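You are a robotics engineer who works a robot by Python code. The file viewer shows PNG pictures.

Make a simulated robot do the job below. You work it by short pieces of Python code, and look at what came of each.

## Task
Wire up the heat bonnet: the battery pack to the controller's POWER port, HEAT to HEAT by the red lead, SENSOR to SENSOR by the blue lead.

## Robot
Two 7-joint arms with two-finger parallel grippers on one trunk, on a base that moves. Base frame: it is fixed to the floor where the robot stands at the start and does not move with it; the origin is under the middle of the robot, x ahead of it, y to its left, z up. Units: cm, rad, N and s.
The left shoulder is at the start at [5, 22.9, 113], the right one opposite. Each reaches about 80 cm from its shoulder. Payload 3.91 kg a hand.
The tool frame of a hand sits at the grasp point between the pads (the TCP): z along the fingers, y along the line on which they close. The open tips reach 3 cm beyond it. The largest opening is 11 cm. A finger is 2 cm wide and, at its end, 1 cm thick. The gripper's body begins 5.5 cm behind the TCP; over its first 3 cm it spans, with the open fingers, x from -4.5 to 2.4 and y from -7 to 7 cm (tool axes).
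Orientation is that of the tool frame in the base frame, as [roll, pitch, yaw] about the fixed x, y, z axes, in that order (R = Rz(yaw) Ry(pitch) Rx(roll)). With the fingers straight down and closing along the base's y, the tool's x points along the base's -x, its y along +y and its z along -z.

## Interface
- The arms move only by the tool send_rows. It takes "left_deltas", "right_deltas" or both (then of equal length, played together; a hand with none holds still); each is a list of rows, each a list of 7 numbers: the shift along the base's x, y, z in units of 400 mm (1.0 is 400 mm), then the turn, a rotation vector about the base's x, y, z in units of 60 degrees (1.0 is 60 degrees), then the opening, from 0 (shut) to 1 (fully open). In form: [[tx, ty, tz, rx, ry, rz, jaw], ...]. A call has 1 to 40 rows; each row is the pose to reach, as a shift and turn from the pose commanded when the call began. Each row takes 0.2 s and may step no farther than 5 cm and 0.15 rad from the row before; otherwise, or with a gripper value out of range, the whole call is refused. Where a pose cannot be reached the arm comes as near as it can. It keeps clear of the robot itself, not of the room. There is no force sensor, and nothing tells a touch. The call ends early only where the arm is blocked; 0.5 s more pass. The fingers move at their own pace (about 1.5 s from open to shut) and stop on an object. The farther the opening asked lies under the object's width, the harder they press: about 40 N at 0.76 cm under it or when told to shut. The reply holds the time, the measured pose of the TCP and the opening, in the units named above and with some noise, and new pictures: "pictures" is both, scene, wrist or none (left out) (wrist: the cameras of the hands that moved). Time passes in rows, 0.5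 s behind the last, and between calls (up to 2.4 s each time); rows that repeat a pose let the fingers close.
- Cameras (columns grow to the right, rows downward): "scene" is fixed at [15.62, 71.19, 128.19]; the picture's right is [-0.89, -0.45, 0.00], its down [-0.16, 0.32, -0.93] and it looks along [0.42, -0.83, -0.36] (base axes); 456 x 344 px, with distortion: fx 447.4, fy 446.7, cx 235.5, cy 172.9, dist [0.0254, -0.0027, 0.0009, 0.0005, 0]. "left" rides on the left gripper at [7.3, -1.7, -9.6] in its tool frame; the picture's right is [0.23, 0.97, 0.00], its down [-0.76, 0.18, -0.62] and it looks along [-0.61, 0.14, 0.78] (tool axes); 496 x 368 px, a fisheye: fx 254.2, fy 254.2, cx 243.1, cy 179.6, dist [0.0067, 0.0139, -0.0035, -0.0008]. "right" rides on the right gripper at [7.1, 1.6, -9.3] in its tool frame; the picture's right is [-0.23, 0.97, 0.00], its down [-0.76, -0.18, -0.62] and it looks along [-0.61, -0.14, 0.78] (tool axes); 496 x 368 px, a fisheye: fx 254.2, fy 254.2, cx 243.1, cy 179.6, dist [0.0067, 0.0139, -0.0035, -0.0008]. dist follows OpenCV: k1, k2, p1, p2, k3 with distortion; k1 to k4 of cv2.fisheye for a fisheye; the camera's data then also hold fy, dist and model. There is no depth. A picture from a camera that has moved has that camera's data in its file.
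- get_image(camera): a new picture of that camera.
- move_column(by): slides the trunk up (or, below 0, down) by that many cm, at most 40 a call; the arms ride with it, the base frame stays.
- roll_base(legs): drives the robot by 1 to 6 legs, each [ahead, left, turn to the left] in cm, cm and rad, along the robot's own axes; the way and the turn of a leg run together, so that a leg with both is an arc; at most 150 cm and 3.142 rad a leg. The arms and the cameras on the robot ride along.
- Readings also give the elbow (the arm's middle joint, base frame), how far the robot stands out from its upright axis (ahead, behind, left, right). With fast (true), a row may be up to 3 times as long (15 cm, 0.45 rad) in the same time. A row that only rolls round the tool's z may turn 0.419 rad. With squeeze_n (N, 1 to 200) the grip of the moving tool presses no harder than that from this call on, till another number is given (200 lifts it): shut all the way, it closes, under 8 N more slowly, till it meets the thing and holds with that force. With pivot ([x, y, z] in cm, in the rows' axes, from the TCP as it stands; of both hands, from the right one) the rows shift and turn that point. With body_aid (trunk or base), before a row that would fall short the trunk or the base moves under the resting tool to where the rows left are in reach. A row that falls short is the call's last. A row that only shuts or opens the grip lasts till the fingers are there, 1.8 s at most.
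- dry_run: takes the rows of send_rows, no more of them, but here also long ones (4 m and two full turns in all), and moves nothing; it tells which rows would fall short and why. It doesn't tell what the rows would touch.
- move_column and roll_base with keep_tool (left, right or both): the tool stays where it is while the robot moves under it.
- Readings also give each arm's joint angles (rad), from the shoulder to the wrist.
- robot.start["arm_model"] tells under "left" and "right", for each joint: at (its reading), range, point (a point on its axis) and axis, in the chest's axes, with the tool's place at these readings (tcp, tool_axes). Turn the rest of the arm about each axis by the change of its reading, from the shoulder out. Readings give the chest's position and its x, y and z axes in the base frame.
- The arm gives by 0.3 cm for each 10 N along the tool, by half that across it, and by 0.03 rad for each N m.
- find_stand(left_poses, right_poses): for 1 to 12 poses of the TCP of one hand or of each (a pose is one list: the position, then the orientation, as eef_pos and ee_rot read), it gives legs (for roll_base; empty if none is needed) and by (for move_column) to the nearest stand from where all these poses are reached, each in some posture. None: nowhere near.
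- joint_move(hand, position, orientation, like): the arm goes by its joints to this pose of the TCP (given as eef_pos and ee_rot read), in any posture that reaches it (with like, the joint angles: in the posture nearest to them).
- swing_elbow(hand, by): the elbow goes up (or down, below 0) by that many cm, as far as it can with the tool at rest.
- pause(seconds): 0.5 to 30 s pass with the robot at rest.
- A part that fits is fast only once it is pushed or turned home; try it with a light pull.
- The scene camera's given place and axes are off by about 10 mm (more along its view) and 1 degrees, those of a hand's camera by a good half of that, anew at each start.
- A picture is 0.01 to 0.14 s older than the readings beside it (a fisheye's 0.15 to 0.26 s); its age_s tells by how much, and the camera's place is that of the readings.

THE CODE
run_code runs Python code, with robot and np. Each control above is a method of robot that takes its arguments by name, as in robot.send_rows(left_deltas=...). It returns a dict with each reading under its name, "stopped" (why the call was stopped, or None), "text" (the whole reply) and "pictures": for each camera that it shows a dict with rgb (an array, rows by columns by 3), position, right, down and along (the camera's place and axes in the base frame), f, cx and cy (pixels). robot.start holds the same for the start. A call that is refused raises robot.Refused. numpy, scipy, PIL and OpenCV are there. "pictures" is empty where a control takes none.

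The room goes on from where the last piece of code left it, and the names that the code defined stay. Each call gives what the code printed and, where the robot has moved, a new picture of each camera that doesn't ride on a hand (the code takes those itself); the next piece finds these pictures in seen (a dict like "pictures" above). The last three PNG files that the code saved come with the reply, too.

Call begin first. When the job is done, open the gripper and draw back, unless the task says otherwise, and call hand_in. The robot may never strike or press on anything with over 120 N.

Request:
begin()

```text
The code runs in /workdir/runs/start0.
time_s: 0.0
left_eef_pos: [34.71, 23.36, 116.48]
left_ee_rot: [3.141, 0.0, -3.139]
left_gripper_width: 10.98
left_joint angles: [-0.328, 2.32, 0.82, 1.969, 2.353, -1.585, 0.84]
left_elbow: [13.34, 44.45, 133.31]
right_eef_pos: [28.56, -3.85, 121.69]
right_ee_rot: [-3.142, 0.0, -3.14]
right_gripper_width: 10.98
right_joint angles: [2.021, 0.3, -1.086, 1.799, -0.951, 2.011, -1.391]
right_elbow: [31.87, -30.16, 126.96]
trunk travel left (down, up): [-35.0, 15.3]
robot x, y, heading: [0.04, 0.17, -0.003]
stands out: [39.4, 29.5, 51.9, 36.7]
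chest position: [-0.13, 0.01, 112.97]
chest axes: [[1.0, 0.0, 0.0], [0.0, 1.0, 0.0], [0.0, 0.0, 1.0]]
at 0 s; pictures: scene
```

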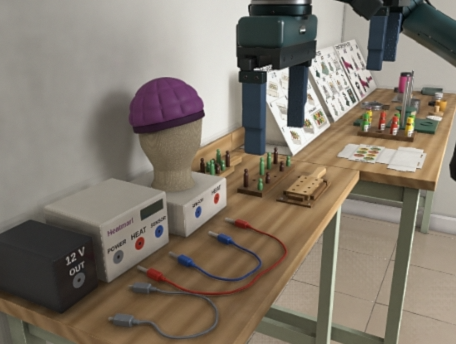

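```python
from PIL import Image
import cv2, json
print(robot.start.keys())
print(json.dumps(robot.start['arm_model'],default=lambda o:np.array(o).tolist()))
def save(p,name,s=2):
    im=Image.fromarray(np.asarray(p['rgb']).astype(np.uint8)); im=im.resize((im.width*s,im.height*s),Image.LANCZOS); im.save(name)
for c in ['scene','left','right']:
    r=robot.get_image(camera=c)
    p=r['pictures'][c]
    print({k:v for k,v in p.items() if k!='rgb'})
    save(p,c+'.png',3 if c=='scene' else 2)
print(r['text'])
```

```text
dict_keys(['stopped', 'text', 'time_s', 'left_eef_pos', 'left_ee_rot', 'left_gripper_width', 'left_joint angles', 'left_elbow', 'right_eef_pos', 'right_ee_rot', 'right_gripper_width', 'right_joint angles', 'right_elbow', 'trunk travel left (down, up)', 'robot x, y, heading', 'stands out', 'chest position', 'chest axes', 'pictures', 'arm_model'])
{"left": {"at": [-0.32882, 2.32024, 0.82065, 1.96873, 2.3534, -1.58476, 0.83933], "range": [[-1.15192, 2.96706], [-0.40143, 2.56563], [-2.56563, 2.56563], [0.03491, 2.51327], [-2.86234, 2.86234], [-2.00713, 2.00713], [-3.00197, 3.00197]], "point": [[5.0, 16.46, 0.0], [5.0, 22.9, 0.0], [7.05, 29.71, 6.0], [13.45, 44.6, 20.56], [20.92, 38.43, 22.11], [34.57, 23.27, 22.41], [34.57, 23.27, 16.91]], "axis": [[0.0, -1.0, 0.0], [0.9464, 0.0, -0.3229], [-0.2199, -0.7321, -0.6447], [0.5312, 0.4644, -0.7086], [-0.6691, 0.7431, -0.0146], [-0.7431, -0.6691, -0.0005], [-0.0009, 0.0002, 1.0]], "slides": [false, false, false, false, false, false, false], "tcp": [34.58, 23.27, 3.41], "tool_axes": [[-1.0, -0.0016, -0.0009], [-0.0016, 1.0, -0.0002], [0.0009, -0.0002, -1.0]]}, "right": {"at": [2.02057, 0.30055, -1.08577, 1.79926, -0.9512, 2.00992, -1.39068], "range": [[-1.15192, 2.96706], [-0.40143, 2.56563], [-2.56563, 2.56563], [0.03491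, 2.51327], [-2.86234, 2.86234], [-2.00713, 2.00713], [-3.00197, 3.00197]], "point": [[5.0, -16.46, 0.0], [5.0, -22.9, 0.0], [13.0, -25.65, 3.86], [31.73, -30.39, 13.94], [31.86, -22.04, 19.08], [28.54, -3.88, 27.76], [28.54, -3.87, 22.26]], "axis": [[0.0, -1.0, 0.0], [0.4348, 0.0, -0.9005], [0.8602, -0.296, 0.4153], [-0.5089, -0.4453, 0.7367], [-0.1626, 0.8901, 0.4257], [-0.9837, -0.1797, 0.0001], [-0.0002, 0.0006, -1.0]], "slides": [false, false, false, false, false, false, false], "tcp": [28.54, -3.87, 8.76], "tool_axes": [[-1.0, -0.0006, 0.0002], [-0.0006, 1.0, 0.0006], [-0.0002, 0.0006, -1.0]]}}
{'position': array([ 15.62,  71.19, 128.19]), 'right': array([-0.8928, -0.4504,  0.    ]), 'down': array([-0.1638,  0.3247, -0.9315]), 'along': array([ 0.4196, -0.8317, -0.3636]), 'f': 447.4, 'cx': 235.5, 'cy': 172.9, 'fy': 446.7, 'dist': array([ 0.0254, -0.0027,  0.0009,  0.0005,  0.    ]), 'model': 'radial', 'age_s': 0.037}
{'position': array([ 27.4 ,  21.52, 125.86]), 'right': array([-0.2275,  0.9738, -0.001 ]), 'down': array([0.7619, 0.1786, 0.6226]), 'along': array([ 0.6064,  0.1409, -0.7826]), 'f': 254.2, 'cx': 243.1, 'cy': 179.6, 'fy': 254.2, 'dist': array([ 0.0067,  0.0139, -0.0035, -0.0008]), 'model': 'fisheye', 'age_s': 0.186}
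{'position': array([ 21.47,  -2.23, 131.07]), 'right': array([ 2.275e-01,  9.738e-01, -4.000e-04]), 'down': array([ 0.7624, -0.1778,  0.6221]), 'along': array([ 0.6057, -0.1418, -0.7829]), 'f': 254.2, 'cx': 243.1, 'cy': 179.6, 'fy': 254.2, 'dist': array([ 0.0067,  0.0139, -0.0035, -0.0008]), 'model': 'fisheye', 'age_s': 0.216}
taken
at 0 s; pictures: scene.png, left.png, right.png
```

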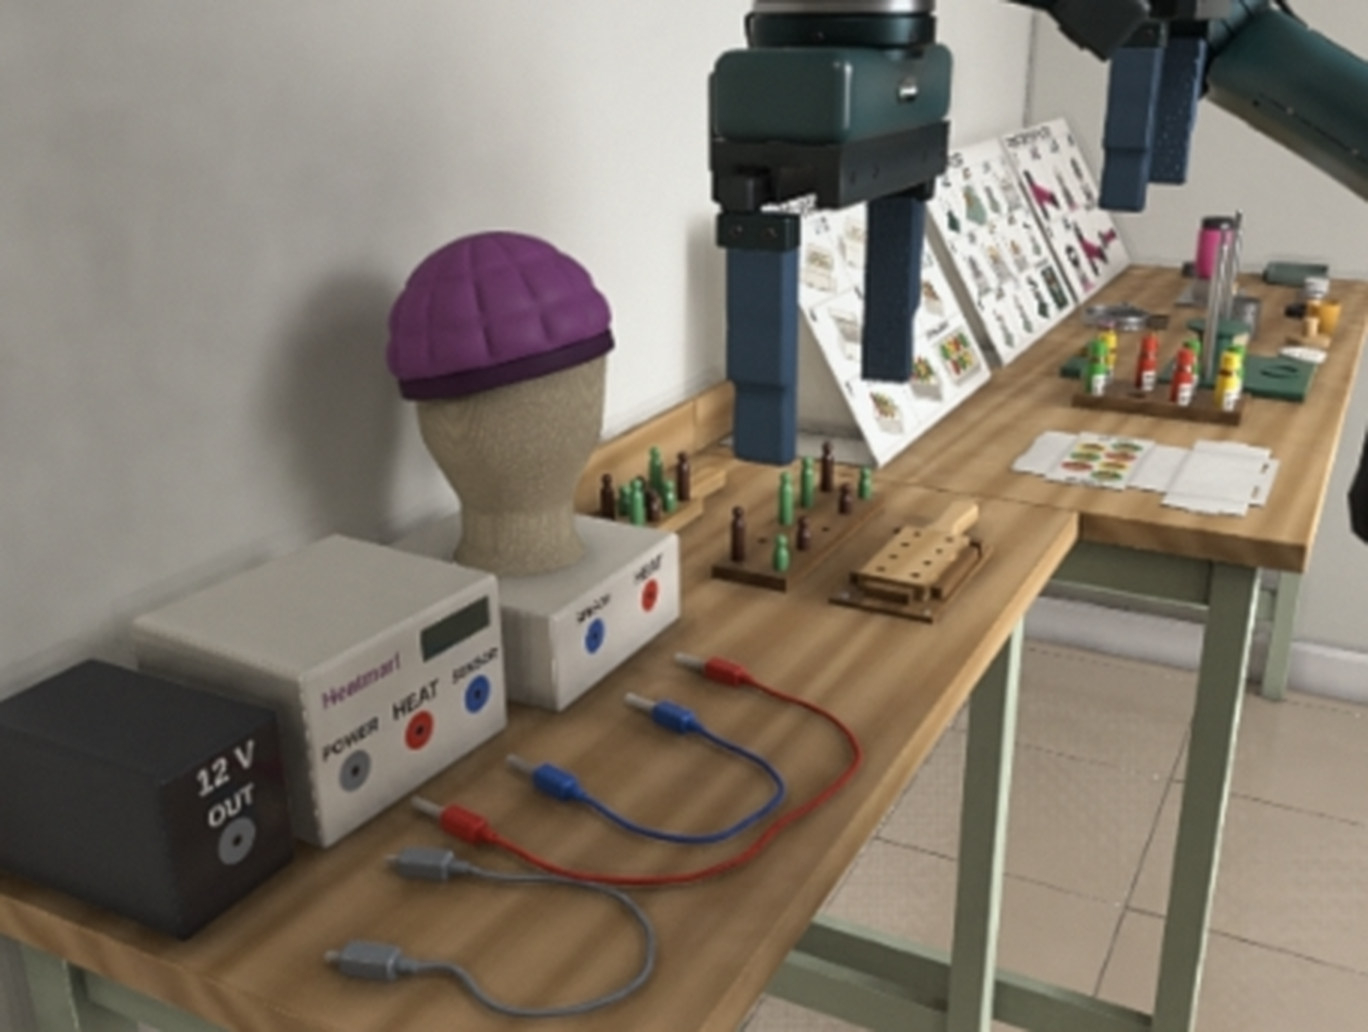

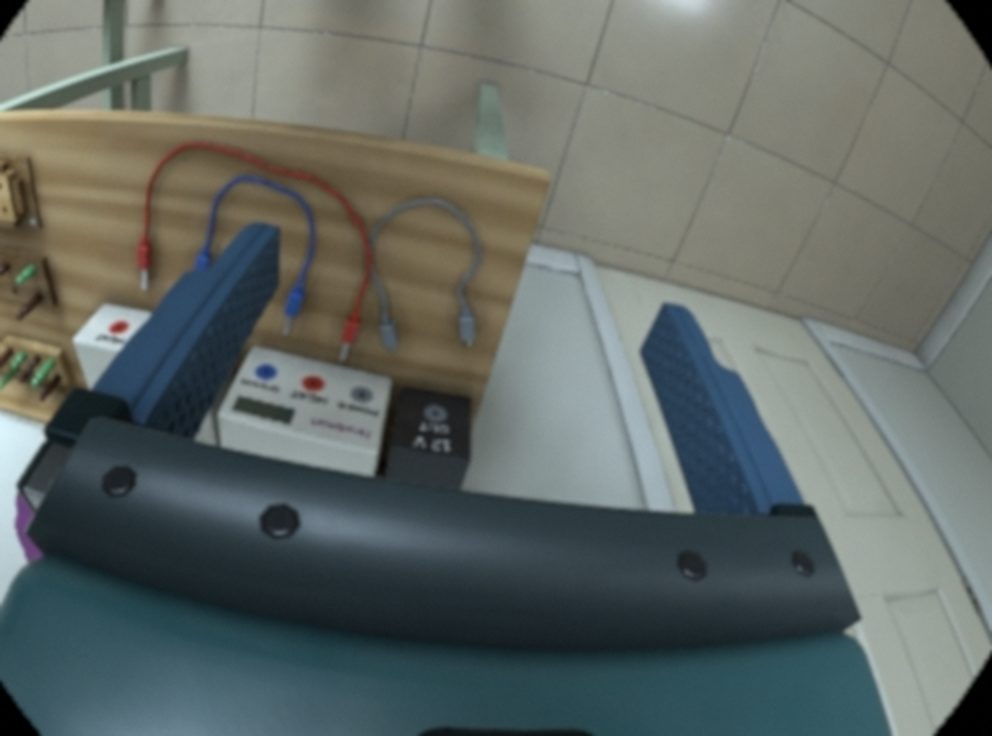

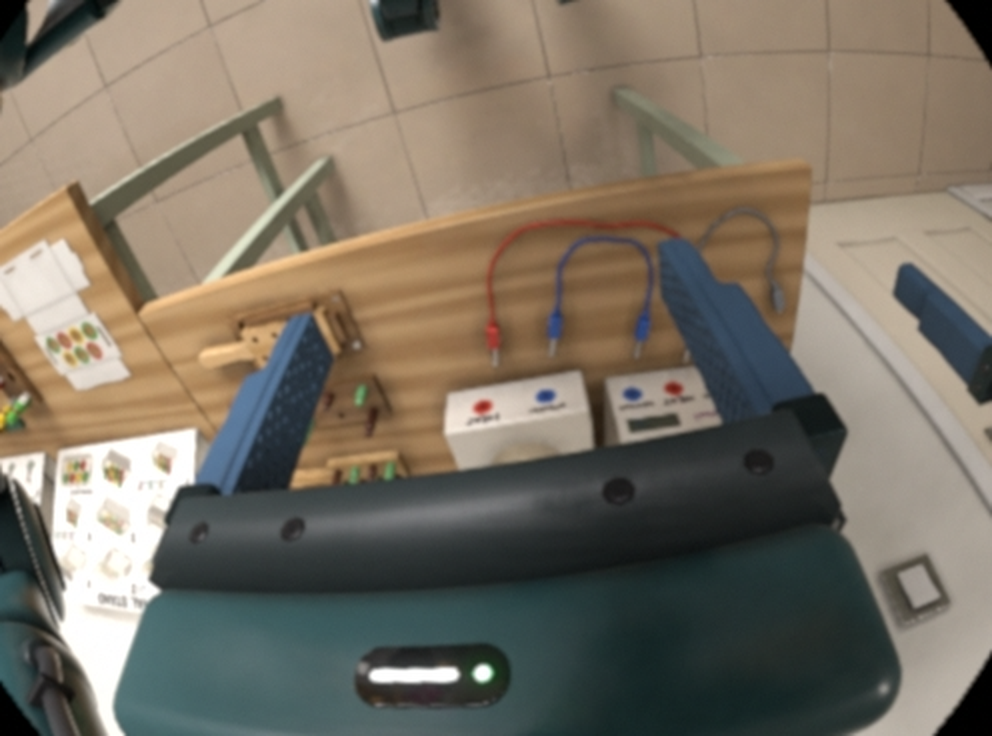

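```python
from scipy.spatial.transform import Rotation as Rot
from scipy.optimize import least_squares
np.set_printoptions(precision=3,suppress=True,linewidth=160)
def camR(p): return np.array([p['right'],p['down'],p['along']]).T
def Kmat(p): return np.array([[p['f'],0,p['cx']],[0,p['fy'],p['cy']],[0,0,1.]])
def ray(p,uv):
    uv=np.array(uv,float).reshape(1,1,2)
    if p['model']=='fisheye':
        x=(uv[0,0,0]-p['cx'])/p['f']; y=(uv[0,0,1]-p['cy'])/p['fy']; td=np.hypot(x,y); t=td; k=p['dist']
        for i in range(20): t=td/(1+k[0]*t**2+k[1]*t**4+k[2]*t**6+k[3]*t**8)
        d=np.array([np.sin(t)*x/max(td,1e-9),np.sin(t)*y/max(td,1e-9),np.cos(t)])
    else:
        n=cv2.undistortPoints(uv,Kmat(p),np.array(p['dist']))[0,0]; d=np.array([n[0],n[1],1])
    d=camR(p)@d
    return np.array(p['position']),d/np.linalg.norm(d)
def proj(p,X):
    X=np.array(X,float); sh=X.shape; c=(X.reshape(-1,3)-p['position'])@camR(p)
    if p['model']=='fisheye':
        r=np.hypot(c[:,0],c[:,1]); t=np.arctan2(r,c[:,2]); k=p['dist']; td=t*(1+k[0]*t**2+k[1]*t**4+k[2]*t**6+k[3]*t**8)
        o=np.stack([p['cx']+p['f']*td*c[:,0]/np.maximum(r,1e-9),p['cy']+p['fy']*td*c[:,1]/np.maximum(r,1e-9)],1)
    else:
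        o=cv2.projectPoints(c,np.zeros(3),np.zeros(3),Kmat(p),np.array(p['dist']))[0][:,0]
    return o.reshape(sh[:-1]+(2,))
def tri(obs):
    A=np.zeros((3,3));b=np.zeros(3)
    for p,uv in obs:
        o,d=ray(p,uv); M=np.eye(3)-np.outer(d,d); A+=M;b+=M@o
    X=np.linalg.solve(A,b)
    return X,[np.round(proj(p,X)-np.array(uv),1).tolist() for p,uv in obs]
def onplane(p,uv,ax,val):
    o,d=ray(p,uv); return o+d*(val-o[ax])/d[ax]
P0={c:robot.get_image(camera=c)['pictures'][c] for c in ['scene','left','right']}
S,L,R_=P0['scene'],P0['left'],P0['right']
def s3(u,v): return (S,((u+.5)/3-.5,(v+.5)/3-.5))
def l2(u,v): return (L,((u+.5)/2-.5,(v+.5)/2-.5))
def r2(u,v): return (R_,((u+.5)/2-.5,(v+.5)/2-.5))
for n,o in dict(bat=[s3(237,841),l2(434,412)],pow=[s3(354,771),l2(361,394)],cheat=[s3(419,730),l2(313,383),r2(674,388)],csens=[s3(477,694),l2(266,371),r2(632,393)],
  bsens=[s3(595,636),r2(546,396)],bheat=[s3(650,595),l2(120,328),r2(483,407)],
  red2=[s3(725,671),l2(145,254),r2(493,336)],blue2=[s3(673,716),r2(555,325)],blue1=[s3(555,782),l2(296,301),r2(643,327)],red1=[s3(464,823),l2(351,331)],g2=[s3(425,864),l2(389,333)],g1=[s3(370,961),l2(467,324),r2(778,295)],
  ctop=[s3(497,577),l2(218,411)],tcorner=[s3(1077,514),r2(141,316)]).items():
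    print(n,*tri(o))
```

```text
bat [69.453 24.929 82.941] [[-1.0, -1.0], [0.1, -1.0]]
pow [68.489 16.127 83.006] [[-1.2, -1.2], [0.1, -1.4]]
cheat [67.09  11.27  84.282] [[-1.1, -3.4], [2.6, -0.4], [-1.8, -1.4]]
csens [66.544  5.671 84.341] [[-1.0, -3.4], [2.7, -0.6], [-1.8, -1.3]]
bsens [63.809 -4.789 84.551] [[-2.2, -2.4], [-0.7, -2.8]]
bheat [ 63.644 -13.051  85.019] [[-1.7, -4.0], [2.9, -1.3], [-1.9, -1.8]]
red2 [ 55.56  -10.007  81.557] [[-1.8, -3.9], [3.2, -0.3], [-2.3, -2.5]]
blue2 [55.948 -2.144 81.112] [[-2.5, -2.2], [-0.7, -2.9]]
blue1 [58.882  8.203 80.949] [[-1.5, -3.4], [2.5, -0.0], [-2.0, -2.0]]
red1 [62.091 13.848 79.757] [[-1.6, -1.4], [0.1, -1.8]]
g2 [61.697 18.181 79.523] [[-1.3, -1.1], [0.1, -1.3]]
g1 [58.301 26.982 80.405] [[-1.0, -2.8], [2.2, 0.4], [-1.7, -1.4]]
ctop [67.364  1.58  90.846] [[-1.1, -1.3], [0.1, -1.7]]
tcorner [ 40.215 -55.343  81.116] [[-4.8, -2.3], [-1.9, -5.2]]
at 0 s; pictures: none, as the robot has not moved
```

```python
def Rof(rpy): return Rot.from_euler('xyz',rpy).as_matrix()
R0=np.diag([-1.,1,-1])
def TR(tilt=0,yaw=0,roll=0):
    # tilt: fingers lean toward +x; roll about base x
    return Rot.from_euler('z',yaw,degrees=True).as_matrix()@Rot.from_euler('x',roll,degrees=True).as_matrix()@Rot.from_euler('y',-tilt,degrees=True).as_matrix()@R0
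rs=[robot.get_image(camera='scene') for i in range(3)]
print(rs[0].keys())
last=robot.pause(seconds=0.5)
print(last['text'])
CMD={h:[np.array(last[h+'_eef_pos'],float),Rof(last[h+'_ee_rot']),1.0] for h in ['left','right']}
def meas(h,r=None):
    r=r or last
    return np.array(r[h+'_eef_pos'],float),Rof(r[h+'_ee_rot'])
def mkrows(h,pos=None,R=None,jaw=None,step=3.0,astep=0.12,hold=0):
    p0,Ra,j0=CMD[h]
    pos=p0 if pos is None else np.array(pos,float); R=Ra if R is None else R; jaw=j0 if jaw is None else jaw
    d=pos-p0; rv=Rot.from_matrix(R@Ra.T).as_rotvec()
    n=max(1,int(np.ceil(max(np.linalg.norm(d)/step,np.linalg.norm(rv)/astep))))
    rows=[list(d*(i/n)/40)+list(rv*(i/n)/(np.pi/3))+[jaw] for i in range(1,n+1)]
    rows+= [rows[-1]]*hold
    return [[float(x) for x in r] for r in rows],[pos,R,jaw]
def go(h,pos=None,R=None,jaw=None,step=3.0,astep=0.12,hold=0,quiet=False,**kw):
    global last
    rows,new=mkrows(h,pos,R,jaw,step,astep,hold)
    assert len(rows)<=40,len(rows)
    last=robot.send_rows(**{h+'_deltas':rows},**kw)
    CMD[h]=new
    p,Rm=meas(h)
    if not quiet or last['stopped']: print(h,'t',last['time_s'],'at',p,'err',p-new[0],'rot err',np.degrees(Rot.from_matrix(Rm@new[1].T).as_rotvec()),'w',last[h+'_gripper_width'],'stopped',last['stopped'])
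    if last['stopped']: print(last['text']); raise RuntimeError('stopped')
    return last
def dry(h,pos=None,R=None):
    rows,new=mkrows(h,pos,R,step=4.5,astep=0.14)
    r=robot.dry_run(**{h+'_deltas':rows}); print(r['text'])
for i in range(4):
    r=robot.pause(seconds=0.5); print(r['left_eef_pos'],r['left_ee_rot'],r['right_eef_pos'],r['right_ee_rot'])
dry('left',[50,20,97],TR(0))
dry('left',[60,25,84],TR(30))
dry('left',[60,-13,84],TR(30))
dry('right',[60,-13,84],TR(30))
```

```text
dict_keys(['stopped', 'text', 'taken', 'pictures'])
time_s: 0.5
left_eef_pos: [34.71, 23.36, 116.48]
left_ee_rot: [3.141, 0.002, -3.139]
left_gripper_width: 10.98
left_joint angles: [-0.328, 2.32, 0.82, 1.969, 2.353, -1.585, 0.84]
left_elbow: [13.34, 44.45, 133.31]
right_eef_pos: [28.56, -3.84, 121.7]
right_ee_rot: [-3.142, 0.0, -3.14]
right_gripper_width: 10.98
right_joint angles: [2.021, 0.3, -1.086, 1.799, -0.951, 2.011, -1.391]
right_elbow: [31.87, -30.16, 126.96]
trunk travel left (down, up): [-35.0, 15.3]
robot x, y, heading: [0.04, 0.17, -0.003]
stands out: [39.4, 29.5, 51.9, 36.7]
chest position: [-0.13, 0.01, 112.97]
chest axes: [[1.0, 0.0, 0.0], [0.0, 1.0, 0.0], [0.0, 0.0, 1.0]]
[34.71, 23.36, 116.48] [3.141, 0.0, -3.139] [28.56, -3.84, 121.69] [-3.142, 0.0, -3.14]
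[34.71, 23.36, 116.48] [3.141, 0.002, -3.139] [28.56, -3.85, 121.69] [-3.142, 0.0, -3.14]
[34.71, 23.36, 116.48] [3.141, 0.002, -3.139] [28.56, -3.85, 121.7] [-3.142, 0.0, -3.14]
[34.71, 23.36, 116.48] [3.141, 0.002, -3.139] [28.56, -3.85, 121.7] [-3.142, 0.0, -3.14]
every row is in reach
left hand would fall short: row 10 (row 10: joint 1, 2 at its end (1 is at the shoulder); short by 3.5 cm and 0.052 rad; another posture of the arm reaches the last pose; with body_aid the robot looks for a place from which the rows are in reach)
left hand would fall short: row 5, 6, 7, 8, 9, 10, 11, 12, 13 (row 5: joint 1, 2 at its end (1 is at the shoulder); short by 1.3 cm and 0.017 rad; another posture of the arm reaches the last pose; with body_aid the robot looks for a place from which the rows are in reach)
every row is in reach
at 3 s; pictures: scene
```

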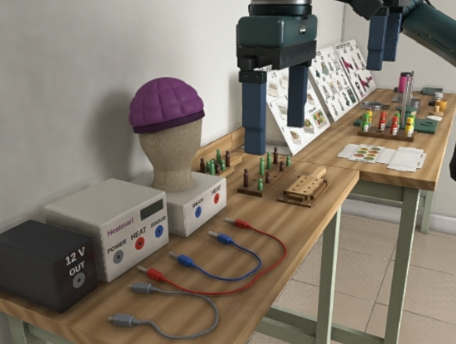

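```python
AM=robot.start['arm_model']
def fk(h,q,chest=None):
    m=AM[h]; chest=np.array(last['chest position']) if chest is None else chest
    Rt=np.eye(3); t=np.zeros(3); pts=[]
    for i in range(7):
        a=np.array(m['axis'][i]);a=a/np.linalg.norm(a); p=np.array(m['point'][i])
        pts.append(Rt@p+t+chest)
        Ri=Rot.from_rotvec(a*(q[i]-m['at'][i])).as_matrix()
        t=t+Rt@(p-Ri@p); Rt=Rt@Ri
    return Rt@np.array(m['tcp'])+t+chest, Rt@np.array(m['tool_axes']).T, np.array(pts)
def ik(h,pos,R,q0,w=0.02):
    rg=np.array(AM[h]['range']); mid=rg.mean(1); hw=(rg[:,1]-rg[:,0])/2
    def f(q):
        p,Rm,_=fk(h,q)
        return np.r_[p-pos,30*Rot.from_matrix(Rm@R.T).as_rotvec(),0.3*((q-mid)/hw)**3]
    s=least_squares(f,np.clip(q0,rg[:,0]+1e-3,rg[:,1]-1e-3),bounds=(rg[:,0],rg[:,1]))
    return s.x,np.linalg.norm(s.fun[:6])
rng=np.random.default_rng(0)
for h,pos in [('left',[58,20,86]),('left',[60,-13,86]),('right',[60,-10,86]),('right',[64,25,86])]:
    rg=np.array(AM[h]['range']); sols=[]
    for i in range(25):
        q,e=ik(h,np.array(pos,float),TR(30),rng.uniform(rg[:,0],rg[:,1]))
        if e<0.1 and not any(np.abs(q-s).max()<0.2 for s in sols): sols.append(q); print(h,pos,q,'elbow',fk(h,q)[2][3])
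```

```text
left [58, 20, 86] [ 1.185  0.717 -1.361  1.619  0.858 -1.213  0.962] elbow [ 27.867  41.809 104.086]
left [58, 20, 86] [ 1.448  0.722 -1.73   1.62  -2.153  1.051 -2.044] elbow [ 29.208  41.924 109.641]
left [60, -13, 86] [ 1.313 -0.331 -1.492  0.661  0.828 -1.211  1.102] elbow [ 32.638  10.968 105.805]
left [60, -13, 86] [ 1.411 -0.334 -1.736  0.662 -2.062  1.133 -1.979] elbow [ 33.093  10.888 108.08 ]
right [60, -10, 86] [ 1.492  0.421 -1.792  1.437 -2.117  1.079 -1.922] elbow [ 33.835 -33.779 110.253]
right [60, -10, 86] [ 1.258  0.431 -1.442  1.436  0.834 -1.256  1.077] elbow [ 32.538 -34.027 104.29 ]
at 3 s; pictures: none, as the robot has not moved
```

```python
dry('right',[36,-22,116],TR(0))
q,e=ik('left',np.array([38,26,110.]),TR(0),np.array([1.185,0.717,-1.361,1.619,0.858,-1.213,0.962])); print(q,e,fk('left',q)[2])
q0=np.array(last['left_joint angles'])
for s in np.linspace(0,1,9):
    p,Rm,pts=fk('left',q0+(q-q0)*s); print(p,pts[3],pts[5])
q2,e=ik('left',np.array([38,26,110.]),TR(0),np.array([1.448,0.722,-1.73,1.62,-2.153,1.051,-2.044])); print(q2,e)
for s in np.linspace(0,1,9):
    p,Rm,pts=fk('left',q0+(q2-q0)*s); print(p,pts[3],pts[5])
```

```text
every row is in reach
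[ 2.167  1.042 -1.748  1.975  1.98  -1.766  0.947] 0.0025382061543236137 [[  4.87   16.47  112.97 ]
 [  4.87   22.91  112.97 ]
 [  8.75   30.946 115.606]
 [ 19.404  48.689 122.413]
 [ 26.313  42.24  125.049]
 [ 38.007  25.996 128.999]
 [ 38.003  25.997 123.499]]
[ 34.445  23.302 116.384] [ 13.302  44.616 133.531] [ 34.428  23.292 135.384]
[ 33.481  31.257 117.519] [  6.91   48.147 130.968] [ 31.965  32.433 136.422]
[ 31.968  36.635 116.266] [  2.888  50.944 126.206] [ 29.507  39.912 134.819]
[ 31.503  38.738 113.449] [  1.924  52.862 120.663] [ 28.742  44.447 131.36 ]
[ 32.503  37.711 110.581] [  3.941  53.82  115.921] [ 30.253  45.404 127.808]
[ 34.316  34.469 108.778] [  8.109  53.803 113.324] [ 33.239  42.925 125.758]
[ 36.027  30.438 108.262] [ 13.07   52.865 113.641] [ 36.175  37.891 125.739]
[ 37.21   27.184 108.709] [ 17.283  51.114 116.899] [ 37.846  31.71  127.151]
[ 38.001  25.999 109.999] [ 19.404  48.689 122.413] [ 38.007  25.996 128.999]
[ 2.171  1.042 -1.752  1.976 -1.16   1.764 -2.195] 0.002514119925660057
[ 34.445  23.302 116.384] [ 13.302  44.616 133.531] [ 34.428  23.292 135.384]
[ 43.635  32.333 121.431] [  6.902  48.148 130.968] [ 31.961  32.439 136.421]
[ 47.461  40.329 128.631] [  2.877  50.945 126.202] [ 29.5    39.921 134.814]
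[ 47.466  42.557 133.918] [  1.915  52.863 120.656] [ 28.737  44.454 131.349]
[ 45.714  37.512 135.52 ] [  3.938  53.82  115.915] [ 30.252  45.403 127.795]
[ 42.469  27.674 132.355] [  8.112  53.803 113.326] [ 33.242  42.913 125.749]
[ 38.434  19.084 124.026] [ 13.072  52.864 113.658] [ 36.176  37.872 125.735]
[ 36.48   18.145 113.9  ] [ 17.275  51.113 116.932] [ 37.841  31.695 127.151]
[ 38.     25.999 109.999] [ 19.375  48.689 122.459] [ 37.997  25.998 128.999]
at 3 s; pictures: scene
```

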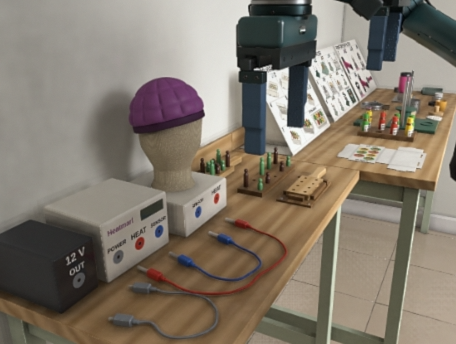

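```python
go('right',[36,-22,116],TR(0))
last=robot.joint_move(hand='left',position=[38,26,110],orientation=Rot.from_matrix(TR(0)).as_euler('xyz').tolist(),like=q.tolist())
print(last['text'])
CMD['left']=[np.array([38,26,110.]),TR(0),1.0]
dry('left',[60,25,84],TR(30))
dry('left',[62,5,85],TR(30))
```

```text
right t 4.4 at [ 36.14 -22.08 115.77] err [ 0.14 -0.08 -0.23] rot err [0.091 0.115 0.148] w 10.98 stopped None
time_s: 9.6
left_eef_pos: [38.03, 26.01, 110.02]
left_ee_rot: [3.141, -0.002, -3.14]
left_gripper_width: 10.98
left_joint angles: [2.108, 1.049, -1.677, 1.981, 1.965, -1.794, 0.962]
left_elbow: [19.96, 48.74, 121.81]
right_eef_pos: [36.13, -22.04, 115.76]
right_ee_rot: [-3.142, 0.0, -3.14]
right_gripper_width: 10.98
right_joint angles: [2.187, 0.922, -1.578, 1.934, -1.033, 1.878, -2.047]
right_elbow: [21.74, -46.61, 124.7]
trunk travel left (down, up): [-35.0, 15.3]
robot x, y, heading: [0.04, 0.17, -0.003]
stands out: [42.8, 29.5, 55.2, 52.5]
chest position: [-0.12, 0.01, 113.02]
chest axes: [[1.0, 0.0, -0.0001], [0.0, 1.0, 0.0], [0.0001, 0.0, 1.0]]
every row is in reach
every row is in reach
at 10 s; pictures: scene
```

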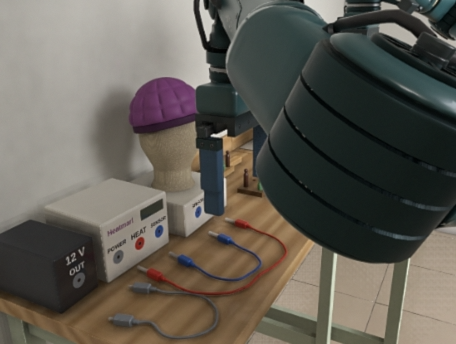

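```python
PICS=[]
def snap(h,name=None,s=2,settle=True):
    global last
    if settle: last=robot.pause(seconds=0.5)
    p=robot.get_image(camera=h)['pictures'][h]
    p=dict(p); p['hand']=h
    if h!='scene': p['tp'],p['tR']=meas(h); p['w']=last[h+'_gripper_width']
    PICS.append(p)
    if name: save(p,name,s)
    print('pic',len(PICS)-1,h)
    return p
go('left',[50,22,95],TR(10)); snap('left','a.png')
go('left',[54,22,88],TR(20)); snap('left','b.png')
go('left',[54,11,88],TR(20)); snap('left','c.png')
```

```text
left t 11.4 at [49.85 22.11 94.89] err [-0.15  0.11 -0.11] rot err [0.203 0.202 0.059] w 10.98 stopped None
pic 0 left
left t 12.9 at [54.13 22.05 88.07] err [0.13 0.05 0.07] rot err [0.032 0.061 0.046] w 10.98 stopped None
pic 1 left
left t 14.7 at [53.9  11.05 88.22] err [-0.1   0.05  0.22] rot err [0.032 0.061 0.046] w 10.98 stopped None
pic 2 left
at 15 s; pictures: scene, a.png, b.png, c.png
```

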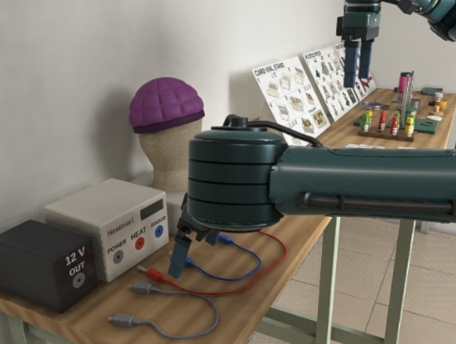

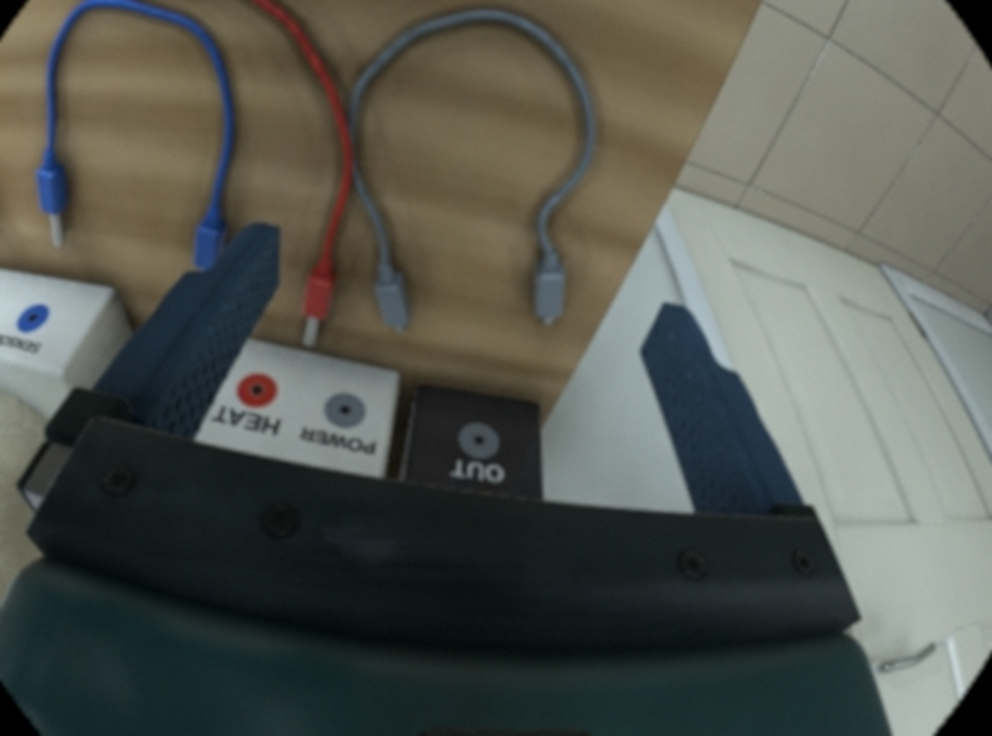

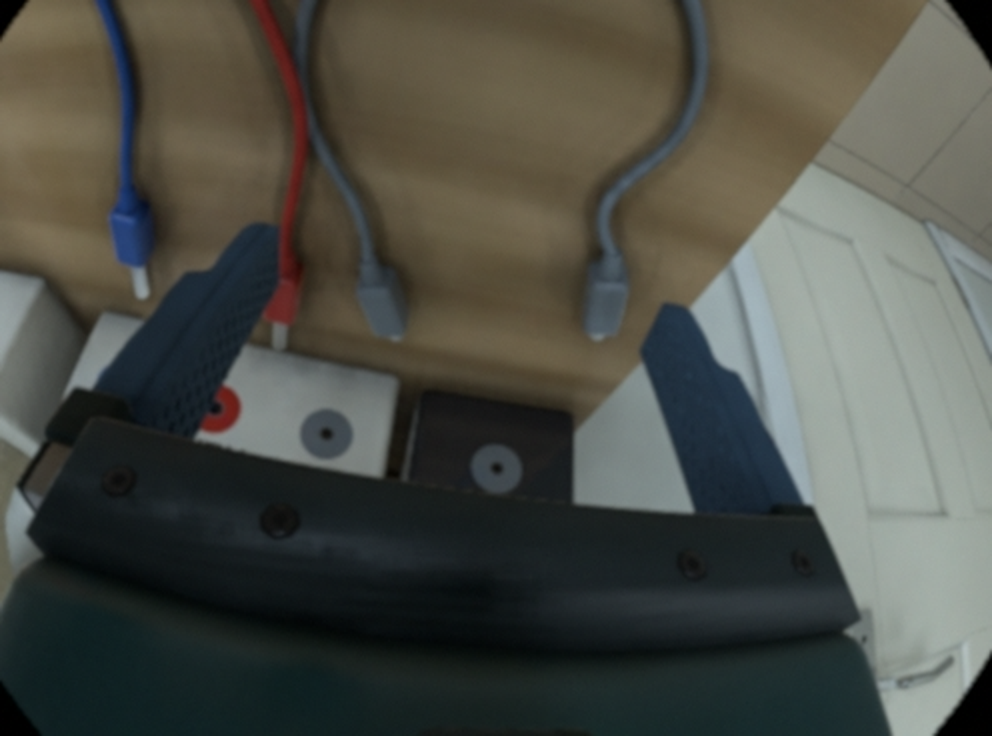

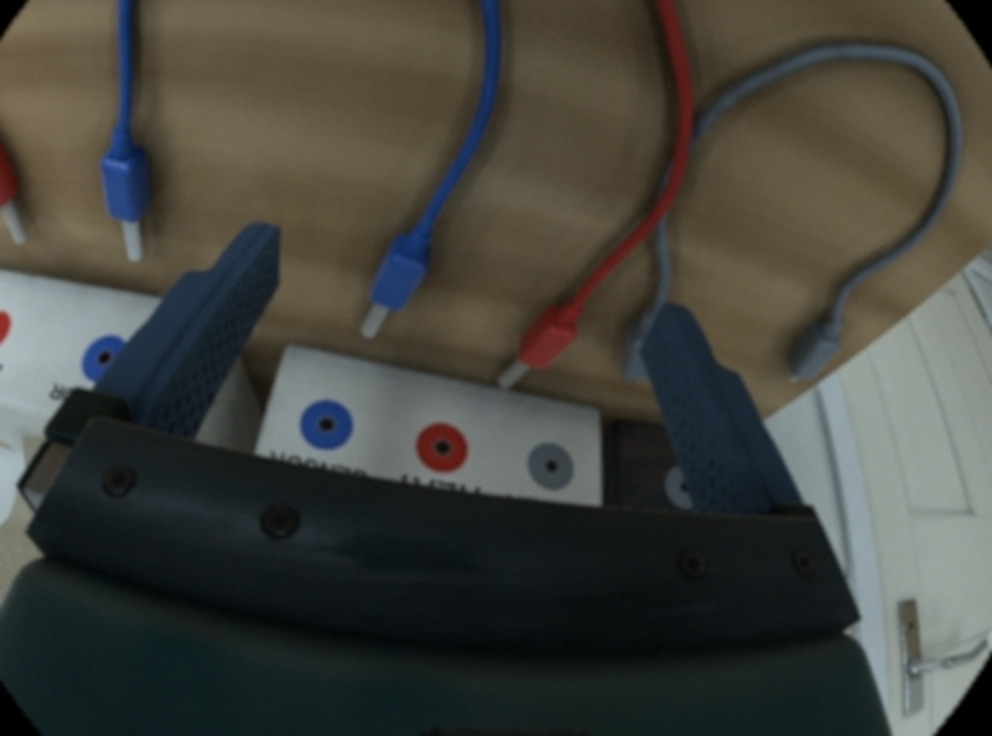

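```python
def mont(ps,name,cols=2,s=1.5,rot=True):
    ims=[np.asarray(p['rgb']).astype(np.uint8) for p in ps]
    ims=[cv2.resize(i,None,fx=s,fy=s,interpolation=cv2.INTER_CUBIC) for i in ims]
    while len(ims)%cols: ims.append(np.zeros_like(ims[0]))
    Image.fromarray(np.vstack([np.hstack(ims[i:i+cols]) for i in range(0,len(ims),cols)])).save(name)
n0=len(PICS)
for pos,R in [([57,12,88],TR(35)),([55,4,89],TR(35,-10)),([53,2,92],TR(25,20)),([56,17,89],TR(35,20)),([56,21,88],TR(35,-20)),([58,23,88],TR(35,0)),([55,15,96],TR(25,0,15)),([52,15,90],TR(35,0,-15))]:
    go('left',pos,R); p=snap('left'); print(p['tp']-pos)
mont(PICS[n0:n0+4],'a.png'); mont(PICS[n0+4:],'b.png')
```

```text
left t 16.1 at [56.92 11.98 88.25] err [-0.08 -0.02  0.25] rot err [ 0.075 -0.065  0.018] w 10.98 stopped None
pic 3 left
[-0.11 -0.02  0.25]
left t 17.7 at [55.3   3.77 88.96] err [ 0.3  -0.23 -0.04] rot err [ 0.165 -0.037  0.287] w 10.98 stopped None
pic 4 left
[ 0.29 -0.2  -0.02]
left t 19.6 at [52.95  1.94 92.2 ] err [-0.05 -0.06  0.2 ] rot err [-0.113 -0.082  0.025] w 10.98 stopped None
pic 5 left
[-0.05 -0.05  0.19]
left t 21.7 at [56.18 16.92 89.12] err [ 0.18 -0.08  0.12] rot err [ 0.205  0.066 -0.335] w 10.98 stopped None
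pic 6 left
[ 0.29 -0.08  0.13]
left t 23.8 at [55.95 21.14 88.12] err [-0.05  0.14  0.12] rot err [ 0.053 -0.21  -0.002] w 10.98 stopped None
pic 7 left
[-0.07  0.13  0.15]
left t 25.2 at [57.95 23.03 87.97] err [-0.05  0.03 -0.03] rot err [-0.169 -0.008 -0.209] w 10.98 stopped None
pic 8 left
[-0.08  0.01 -0.02]
left t 27.0 at [54.93 14.99 96.33] err [-0.07 -0.01  0.33] rot err [0.062 0.021 0.171] w 10.98 stopped None
pic 9 left
[-0.06  0.01  0.34]
left t 28.9 at [52.1  14.99 90.07] err [ 0.1  -0.01  0.07] rot err [-0.117 -0.01   0.054] w 10.98 stopped None
pic 10 left
[0.11 0.02 0.05]
at 29 s; pictures: scene, a.png, b.png
```

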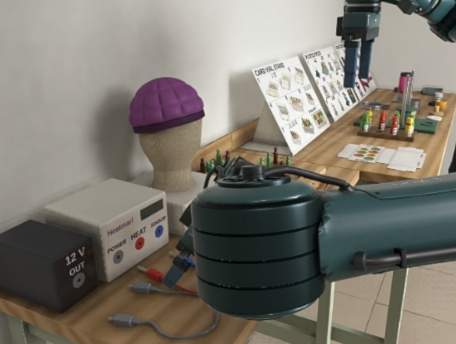

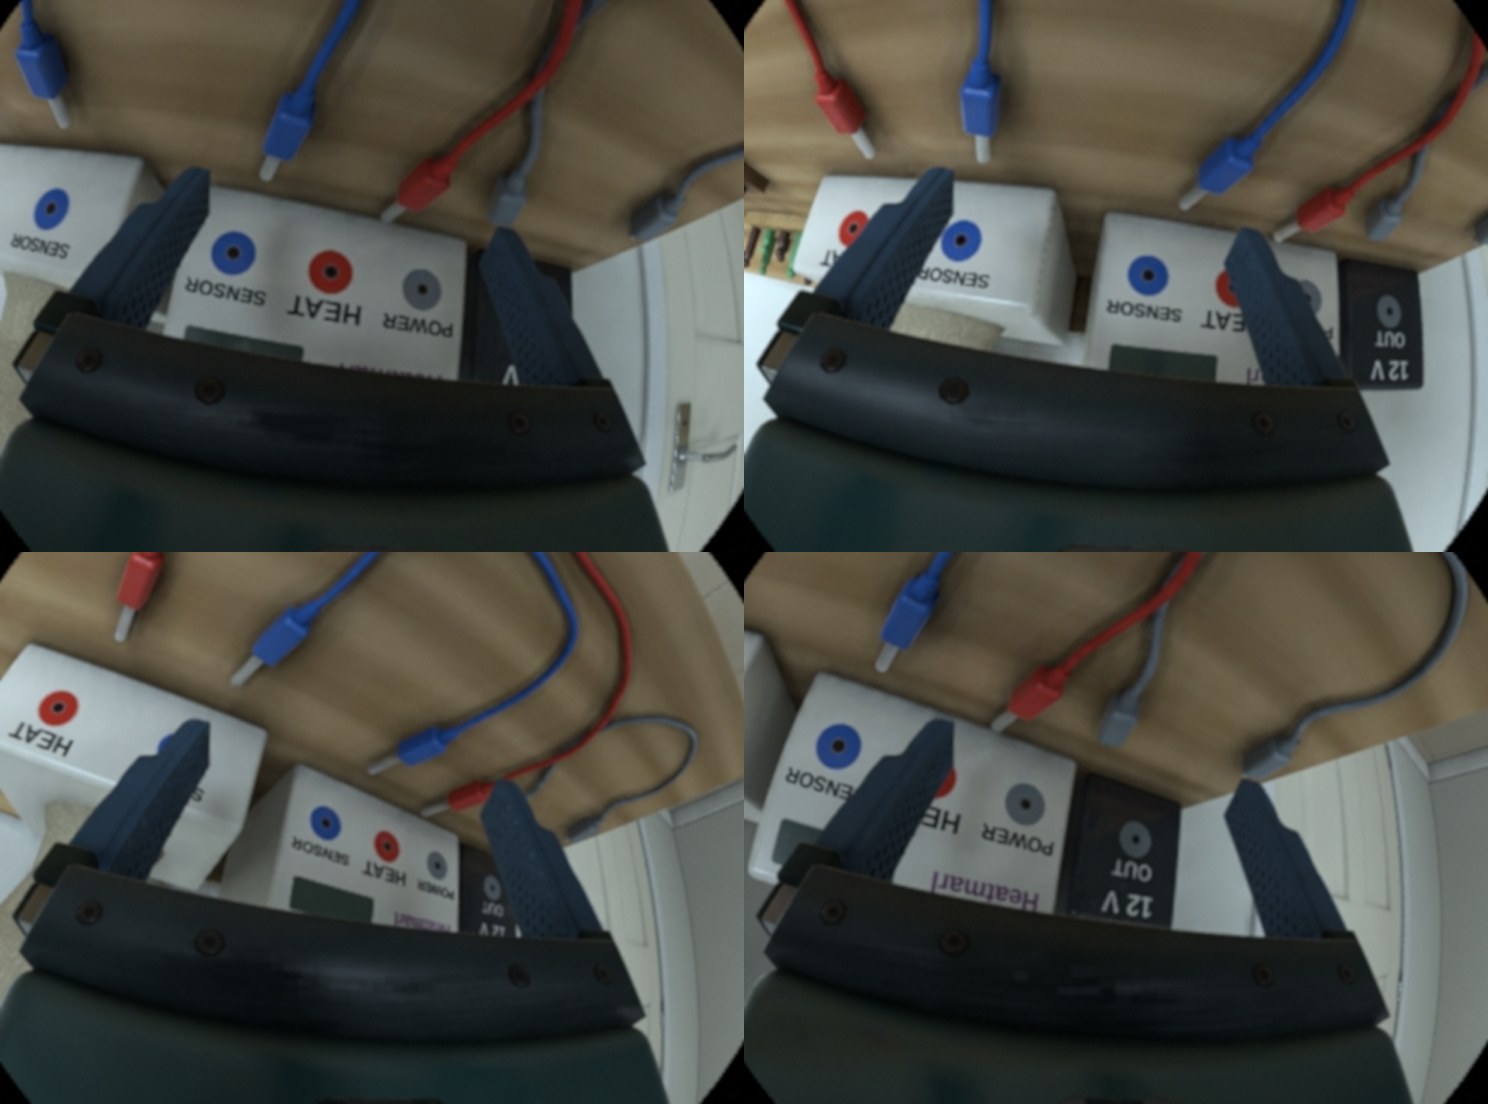

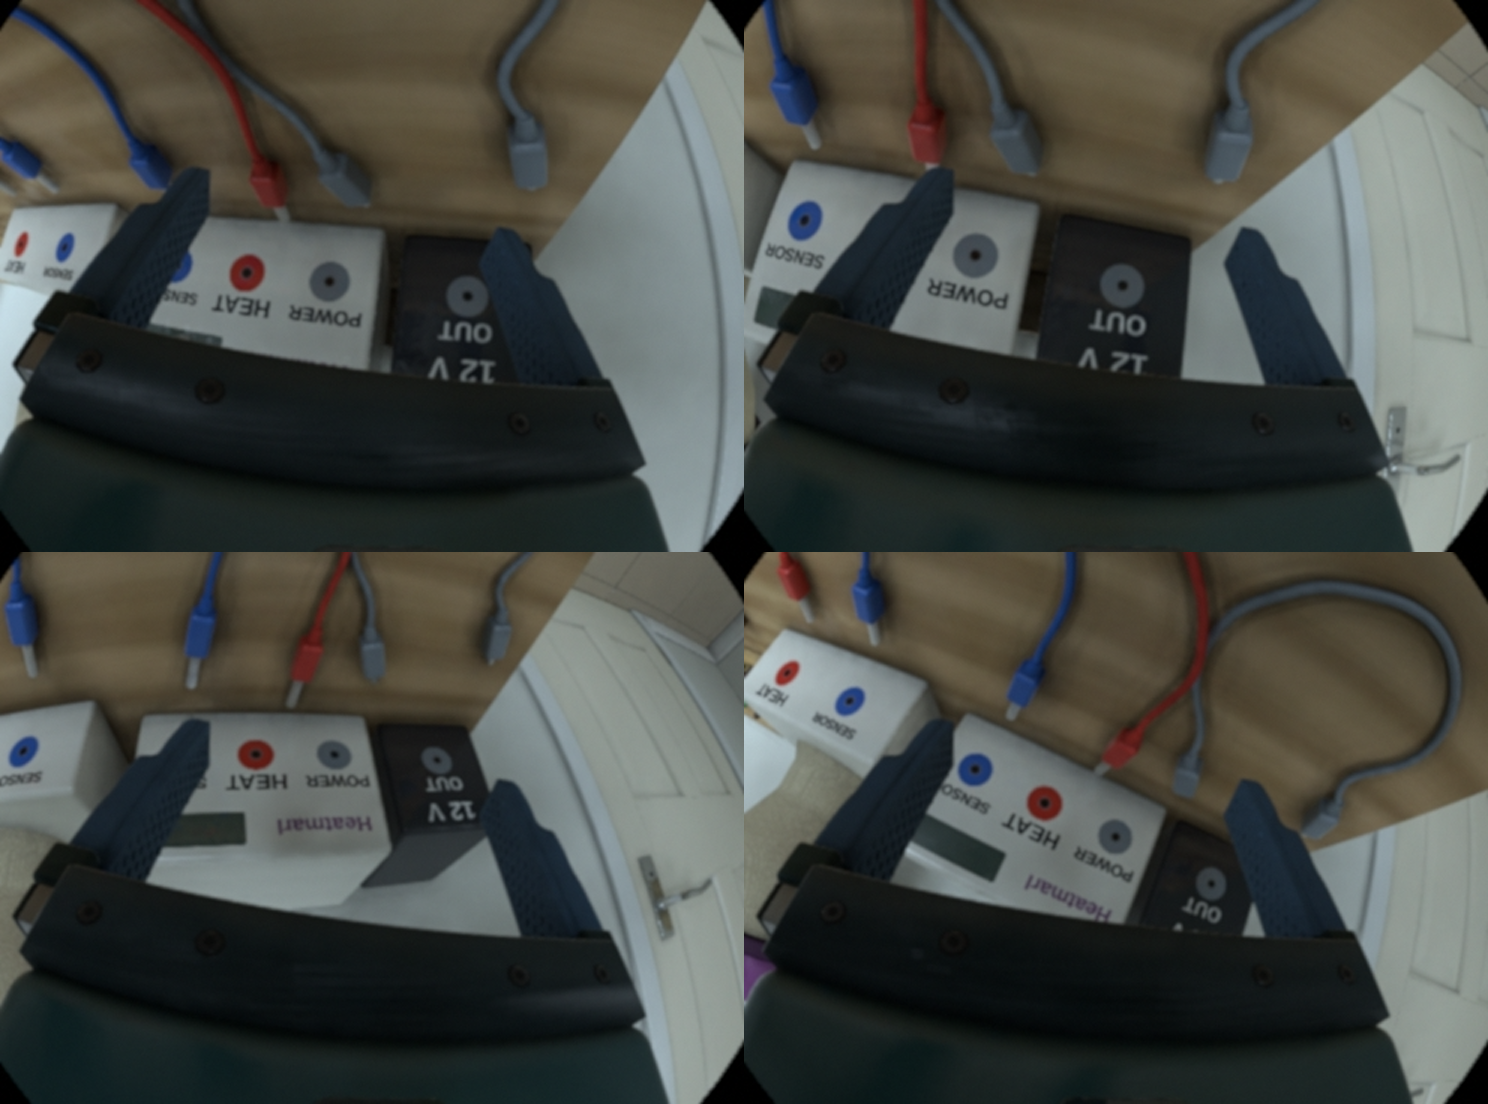

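```python
def un(u,v,s): return np.array([(u+.5)/s-.5,(v+.5)/s-.5])
raw={3:dict(bsens=(51,208),csens=(233,253),cheat=(330,272),pow=(422,289)),
4:dict(bsens=(216,240),csens=(403,275),bat=(645,311)),
5:dict(bheat=(58,156),csens=(325,271),cheat=(386,294),pow=(436,313),bat=(492,336)),
6:dict(csens=(94,194),pow=(281,251),bat=(391,287)),
7:dict(bheat=(21,244),bsens=(65,247),cheat=(247,272),pow=(329,281),bat=(467,296)),
8:dict(csens=(60,220),pow=(231,255),bat=(378,285)),
9:dict(bsens=(23,199),cheat=(255,202),pow=(333,202),bat=(436,208)),
10:dict(bheat=(43,120),bsens=(105,149),csens=(231,217),cheat=(300,250),pow=(371,284),bat=(467,331)),
0:dict(bsens=(33,318),cheat=(257,390),pow=(345,409),bat=(479,440)),
1:dict(pow=(326,433),bat=(496,468)),
2:dict(bsens=(104,358),csens=(326,424),cheat=(442,447),pow=(551,466))}
def hole(p,uv,name,r=3.0):
    im=np.asarray(p['rgb']).astype(np.float32)
    g=im[...,0] if 'heat' in name else im[...,2] if 'sens' in name else im.mean(2)
    g=cv2.GaussianBlur(g,(0,0),1.0)
    pa=cv2.getRectSubPix(g,(13,13),(float(uv[0]),float(uv[1])))
    pa=cv2.resize(pa,None,fx=10,fy=10,interpolation=cv2.INTER_CUBIC)
    yy,xx=np.mgrid[:130,:130]; xx=(xx+.5)/10-.5-6; yy=(yy+.5)/10-.5-6
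    m=np.hypot(xx,yy)<r
    k=np.argmin(np.where(m,pa,1e9)); x0,y0=xx.flat[k],yy.flat[k]; mn=pa.flat[k]
    m=np.hypot(xx-x0,yy-y0)<r
    th=mn+0.5*(np.percentile(pa[m],70)-mn)
    w=np.clip(th-pa,0,None)*m
    return np.array(uv)+np.array([(w*xx).sum(),(w*yy).sum()])/w.sum()
OBS=[]
for i,d in raw.items():
    for n,uv in d.items():
        u=un(*uv,2 if i<3 else 1.5); h=hole(PICS[i],u,n); OBS.append((i,n,h))
        if np.linalg.norm(h-u)>1: print('moved',i,n,h-u)
# nominal mounts
MOUNT={}
def nommount(p): return p['tR'].T@(p['position']-p['tp']), p['tR'].T@camR(p)
print([nommount(p)[0] for p in PICS])
CAL={'left':np.zeros(6),'right':np.zeros(6)}
def cor(p,c=None):
    c=CAL[p['hand']] if c is None else c
    Rc=camR(p); U,_,Vt=np.linalg.svd(Rc); Rc=U@Vt
    q=dict(p); q['position']=p['position']+Rc@c[:3]; Rn=Rc@Rot.from_rotvec(c[3:]).as_matrix()
    q['right'],q['down'],q['along']=Rn.T
    return q
def BA(OBS,hands=('left',)):
    names=sorted(set(o[1] for o in OBS))
    X0=np.array([tri([(cor(PICS[i]),uv) for i,n,uv in OBS if n==nm])[0] for nm in names])
    nh=len(hands)
    def f(x):
        cs={h:x[6*k:6*k+6] for k,h in enumerate(hands)}; X=x[6*nh:].reshape(-1,3)
        cp={i:cor(PICS[i],cs[PICS[i]['hand']]) for i in set(o[0] for o in OBS)}
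        r=[proj(cp[i],X[names.index(n)])-uv for i,n,uv in OBS]
        return np.r_[np.ravel(r)/0.4,np.ravel([np.r_[c[:3]/0.5,c[3:]/0.012] for c in cs.values()])]
    s=least_squares(f,np.r_[np.ravel([CAL[h] for h in hands]),X0.ravel()],loss='soft_l1')
    sd=np.sqrt(np.diag(np.linalg.inv(s.jac.T@s.jac)))
    res=s.fun[:2*len(OBS)].reshape(-1,2)*0.4
    print('rms',np.sqrt((res**2).mean()))
    for k,h in enumerate(hands):
        CAL[h]=s.x[6*k:6*k+6]; print(h,CAL[h][:3],np.degrees(CAL[h][3:]),'sd',sd[6*k:6*k+3],np.degrees(sd[6*k+3:6*k+6]))
    X=s.x[6*nh:].reshape(-1,3)
    for k,n in enumerate(names): print(n,X[k],sd[6*nh+3*k:6*nh+3*k+3])
    for o,r in zip(OBS,res):
        if np.linalg.norm(r)>1: print('big',o[:2],r)
    return dict(zip(names,X))
SOCK=BA(OBS)
```

```text
[array([ 7.388, -1.792, -9.551]), array([ 7.284, -1.738, -9.6  ]), array([ 7.227, -1.698, -9.495]), array([ 7.072, -1.832, -9.438]), array([ 7.283, -1.554, -9.474]), array([ 7.186, -1.751, -9.388]), array([ 7.358, -1.74 , -9.597]), array([ 7.309, -1.918, -9.387]), array([ 7.221, -1.716, -9.548]), array([ 7.281, -1.87 , -9.341]), array([ 7.331, -1.658, -9.53 ])]
rms 0.62707249496092
left [ 0.476 -0.348  0.298] [-0.942  0.427  0.234] sd [0.092 0.094 0.059] [0.14  0.132 0.08 ]
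bat [67.231 25.834 85.903] [0.086 0.075 0.076]
bheat [ 63.417 -12.288  85.76 ] [0.101 0.089 0.091]
bsens [63.218 -4.16  85.877] [0.093 0.086 0.078]
cheat [65.912 12.008 85.907] [0.068 0.069 0.073]
csens [65.662  6.577 85.861] [0.077 0.069 0.069]
pow [66.331 17.501 85.905] [0.069 0.069 0.068]
big (3, 'bsens') [ 0.057 -1.268]
big (3, 'csens') [ 0.86  -0.796]
big (3, 'pow') [ 1.009 -0.443]
big (4, 'csens') [-1.345  0.2  ]
big (4, 'bat') [-1.008  0.66 ]
big (7, 'bsens') [-0.132  1.284]
big (7, 'cheat') [0.381 2.058]
big (7, 'pow') [1.306 2.244]
big (7, 'bat') [1.727 2.264]
at 29 s; pictures: none, as the robot has not moved
```

```python
for p in PICS: print(nommount(p)[0], np.degrees(Rot.from_matrix(nommount(p)[1]@nommount(PICS[0])[1].T).as_rotvec()),p['age_s'])
for i in range(5):
    last=robot.pause(seconds=1.0); p=robot.get_image(camera='left')['pictures']['left']
    print(last['time_s'],last['left_eef_pos'],last['left_ee_rot'],p['position'],p['along'],last['left_joint angles'],last['chest position'],hole(p,un(300,250,1.5),'cheat'),fk('left',last['left_joint angles'])[0])
```

```text
[ 7.388 -1.792 -9.551] [0. 0. 0.] 0.204
[ 7.284 -1.738 -9.6  ] [ 0.113  0.024 -0.159] 0.177
[ 7.227 -1.698 -9.495] [ 0.094 -0.019 -0.092] 0.184
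[ 7.072 -1.832 -9.438] [-0.094  0.084 -0.141] 0.173
[ 7.283 -1.554 -9.474] [-0.035  0.035 -0.05 ] 0.196
[ 7.186 -1.751 -9.388] [-0.046  0.038  0.001] 0.203
[ 7.358 -1.74  -9.597] [-0.029 -0.002 -0.125] 0.179
[ 7.309 -1.918 -9.387] [-0.02   0.098 -0.007] 0.187
[ 7.221 -1.716 -9.548] [-0.059  0.054 -0.115] 0.176
[ 7.281 -1.87  -9.341] [-0.117  0.014 -0.007] 0.2
[ 7.331 -1.658 -9.53 ] [-0.092  0.099 -0.036] 0.174
30.4 [52.12, 15.02, 90.06] [-2.825, 0.587, -2.961] [40.64 14.33 93.97] [ 0.945  0.062 -0.32 ] [1.616, 0.834, -1.864, 1.969, 0.918, -0.909, 1.491] [-0.01, 0.04, 112.32] [200.109 166.804] [52.042 15.059 90.097]
31.4 [52.12, 15.02, 90.06] [-2.825, 0.587, -2.961] [40.64 14.33 93.97] [ 0.945  0.062 -0.321] [1.616, 0.834, -1.864, 1.969, 0.918, -0.909, 1.491] [-0.01, 0.04, 112.32] [200.079 166.825] [52.042 15.059 90.097]
32.4 [52.12, 15.02, 90.06] [-2.825, 0.587, -2.961] [40.64 14.33 93.97] [ 0.945  0.062 -0.321] [1.616, 0.834, -1.864, 1.969, 0.918, -0.909, 1.491] [-0.01, 0.04, 112.32] [200.042 166.827] [52.042 15.059 90.097]
33.4 [52.12, 15.02, 90.05] [-2.825, 0.587, -2.961] [40.64 14.33 93.97] [ 0.945  0.062 -0.321] [1.616, 0.834, -1.864, 1.969, 0.918, -0.909, 1.491] [-0.01, 0.04, 112.32] [200.053 166.878] [52.042 15.059 90.097]
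34.4 [52.12, 15.02, 90.05] [-2.825, 0.587, -2.961] [40.64 14.33 93.97] [ 0.945  0.062 -0.321] [1.616, 0.834, -1.864, 1.969, 0.918, -0.909, 1.491] [-0.01, 0.04, 112.32] [200.027 166.869] [52.042 15.059 90.097]
at 34 s; pictures: scene
```

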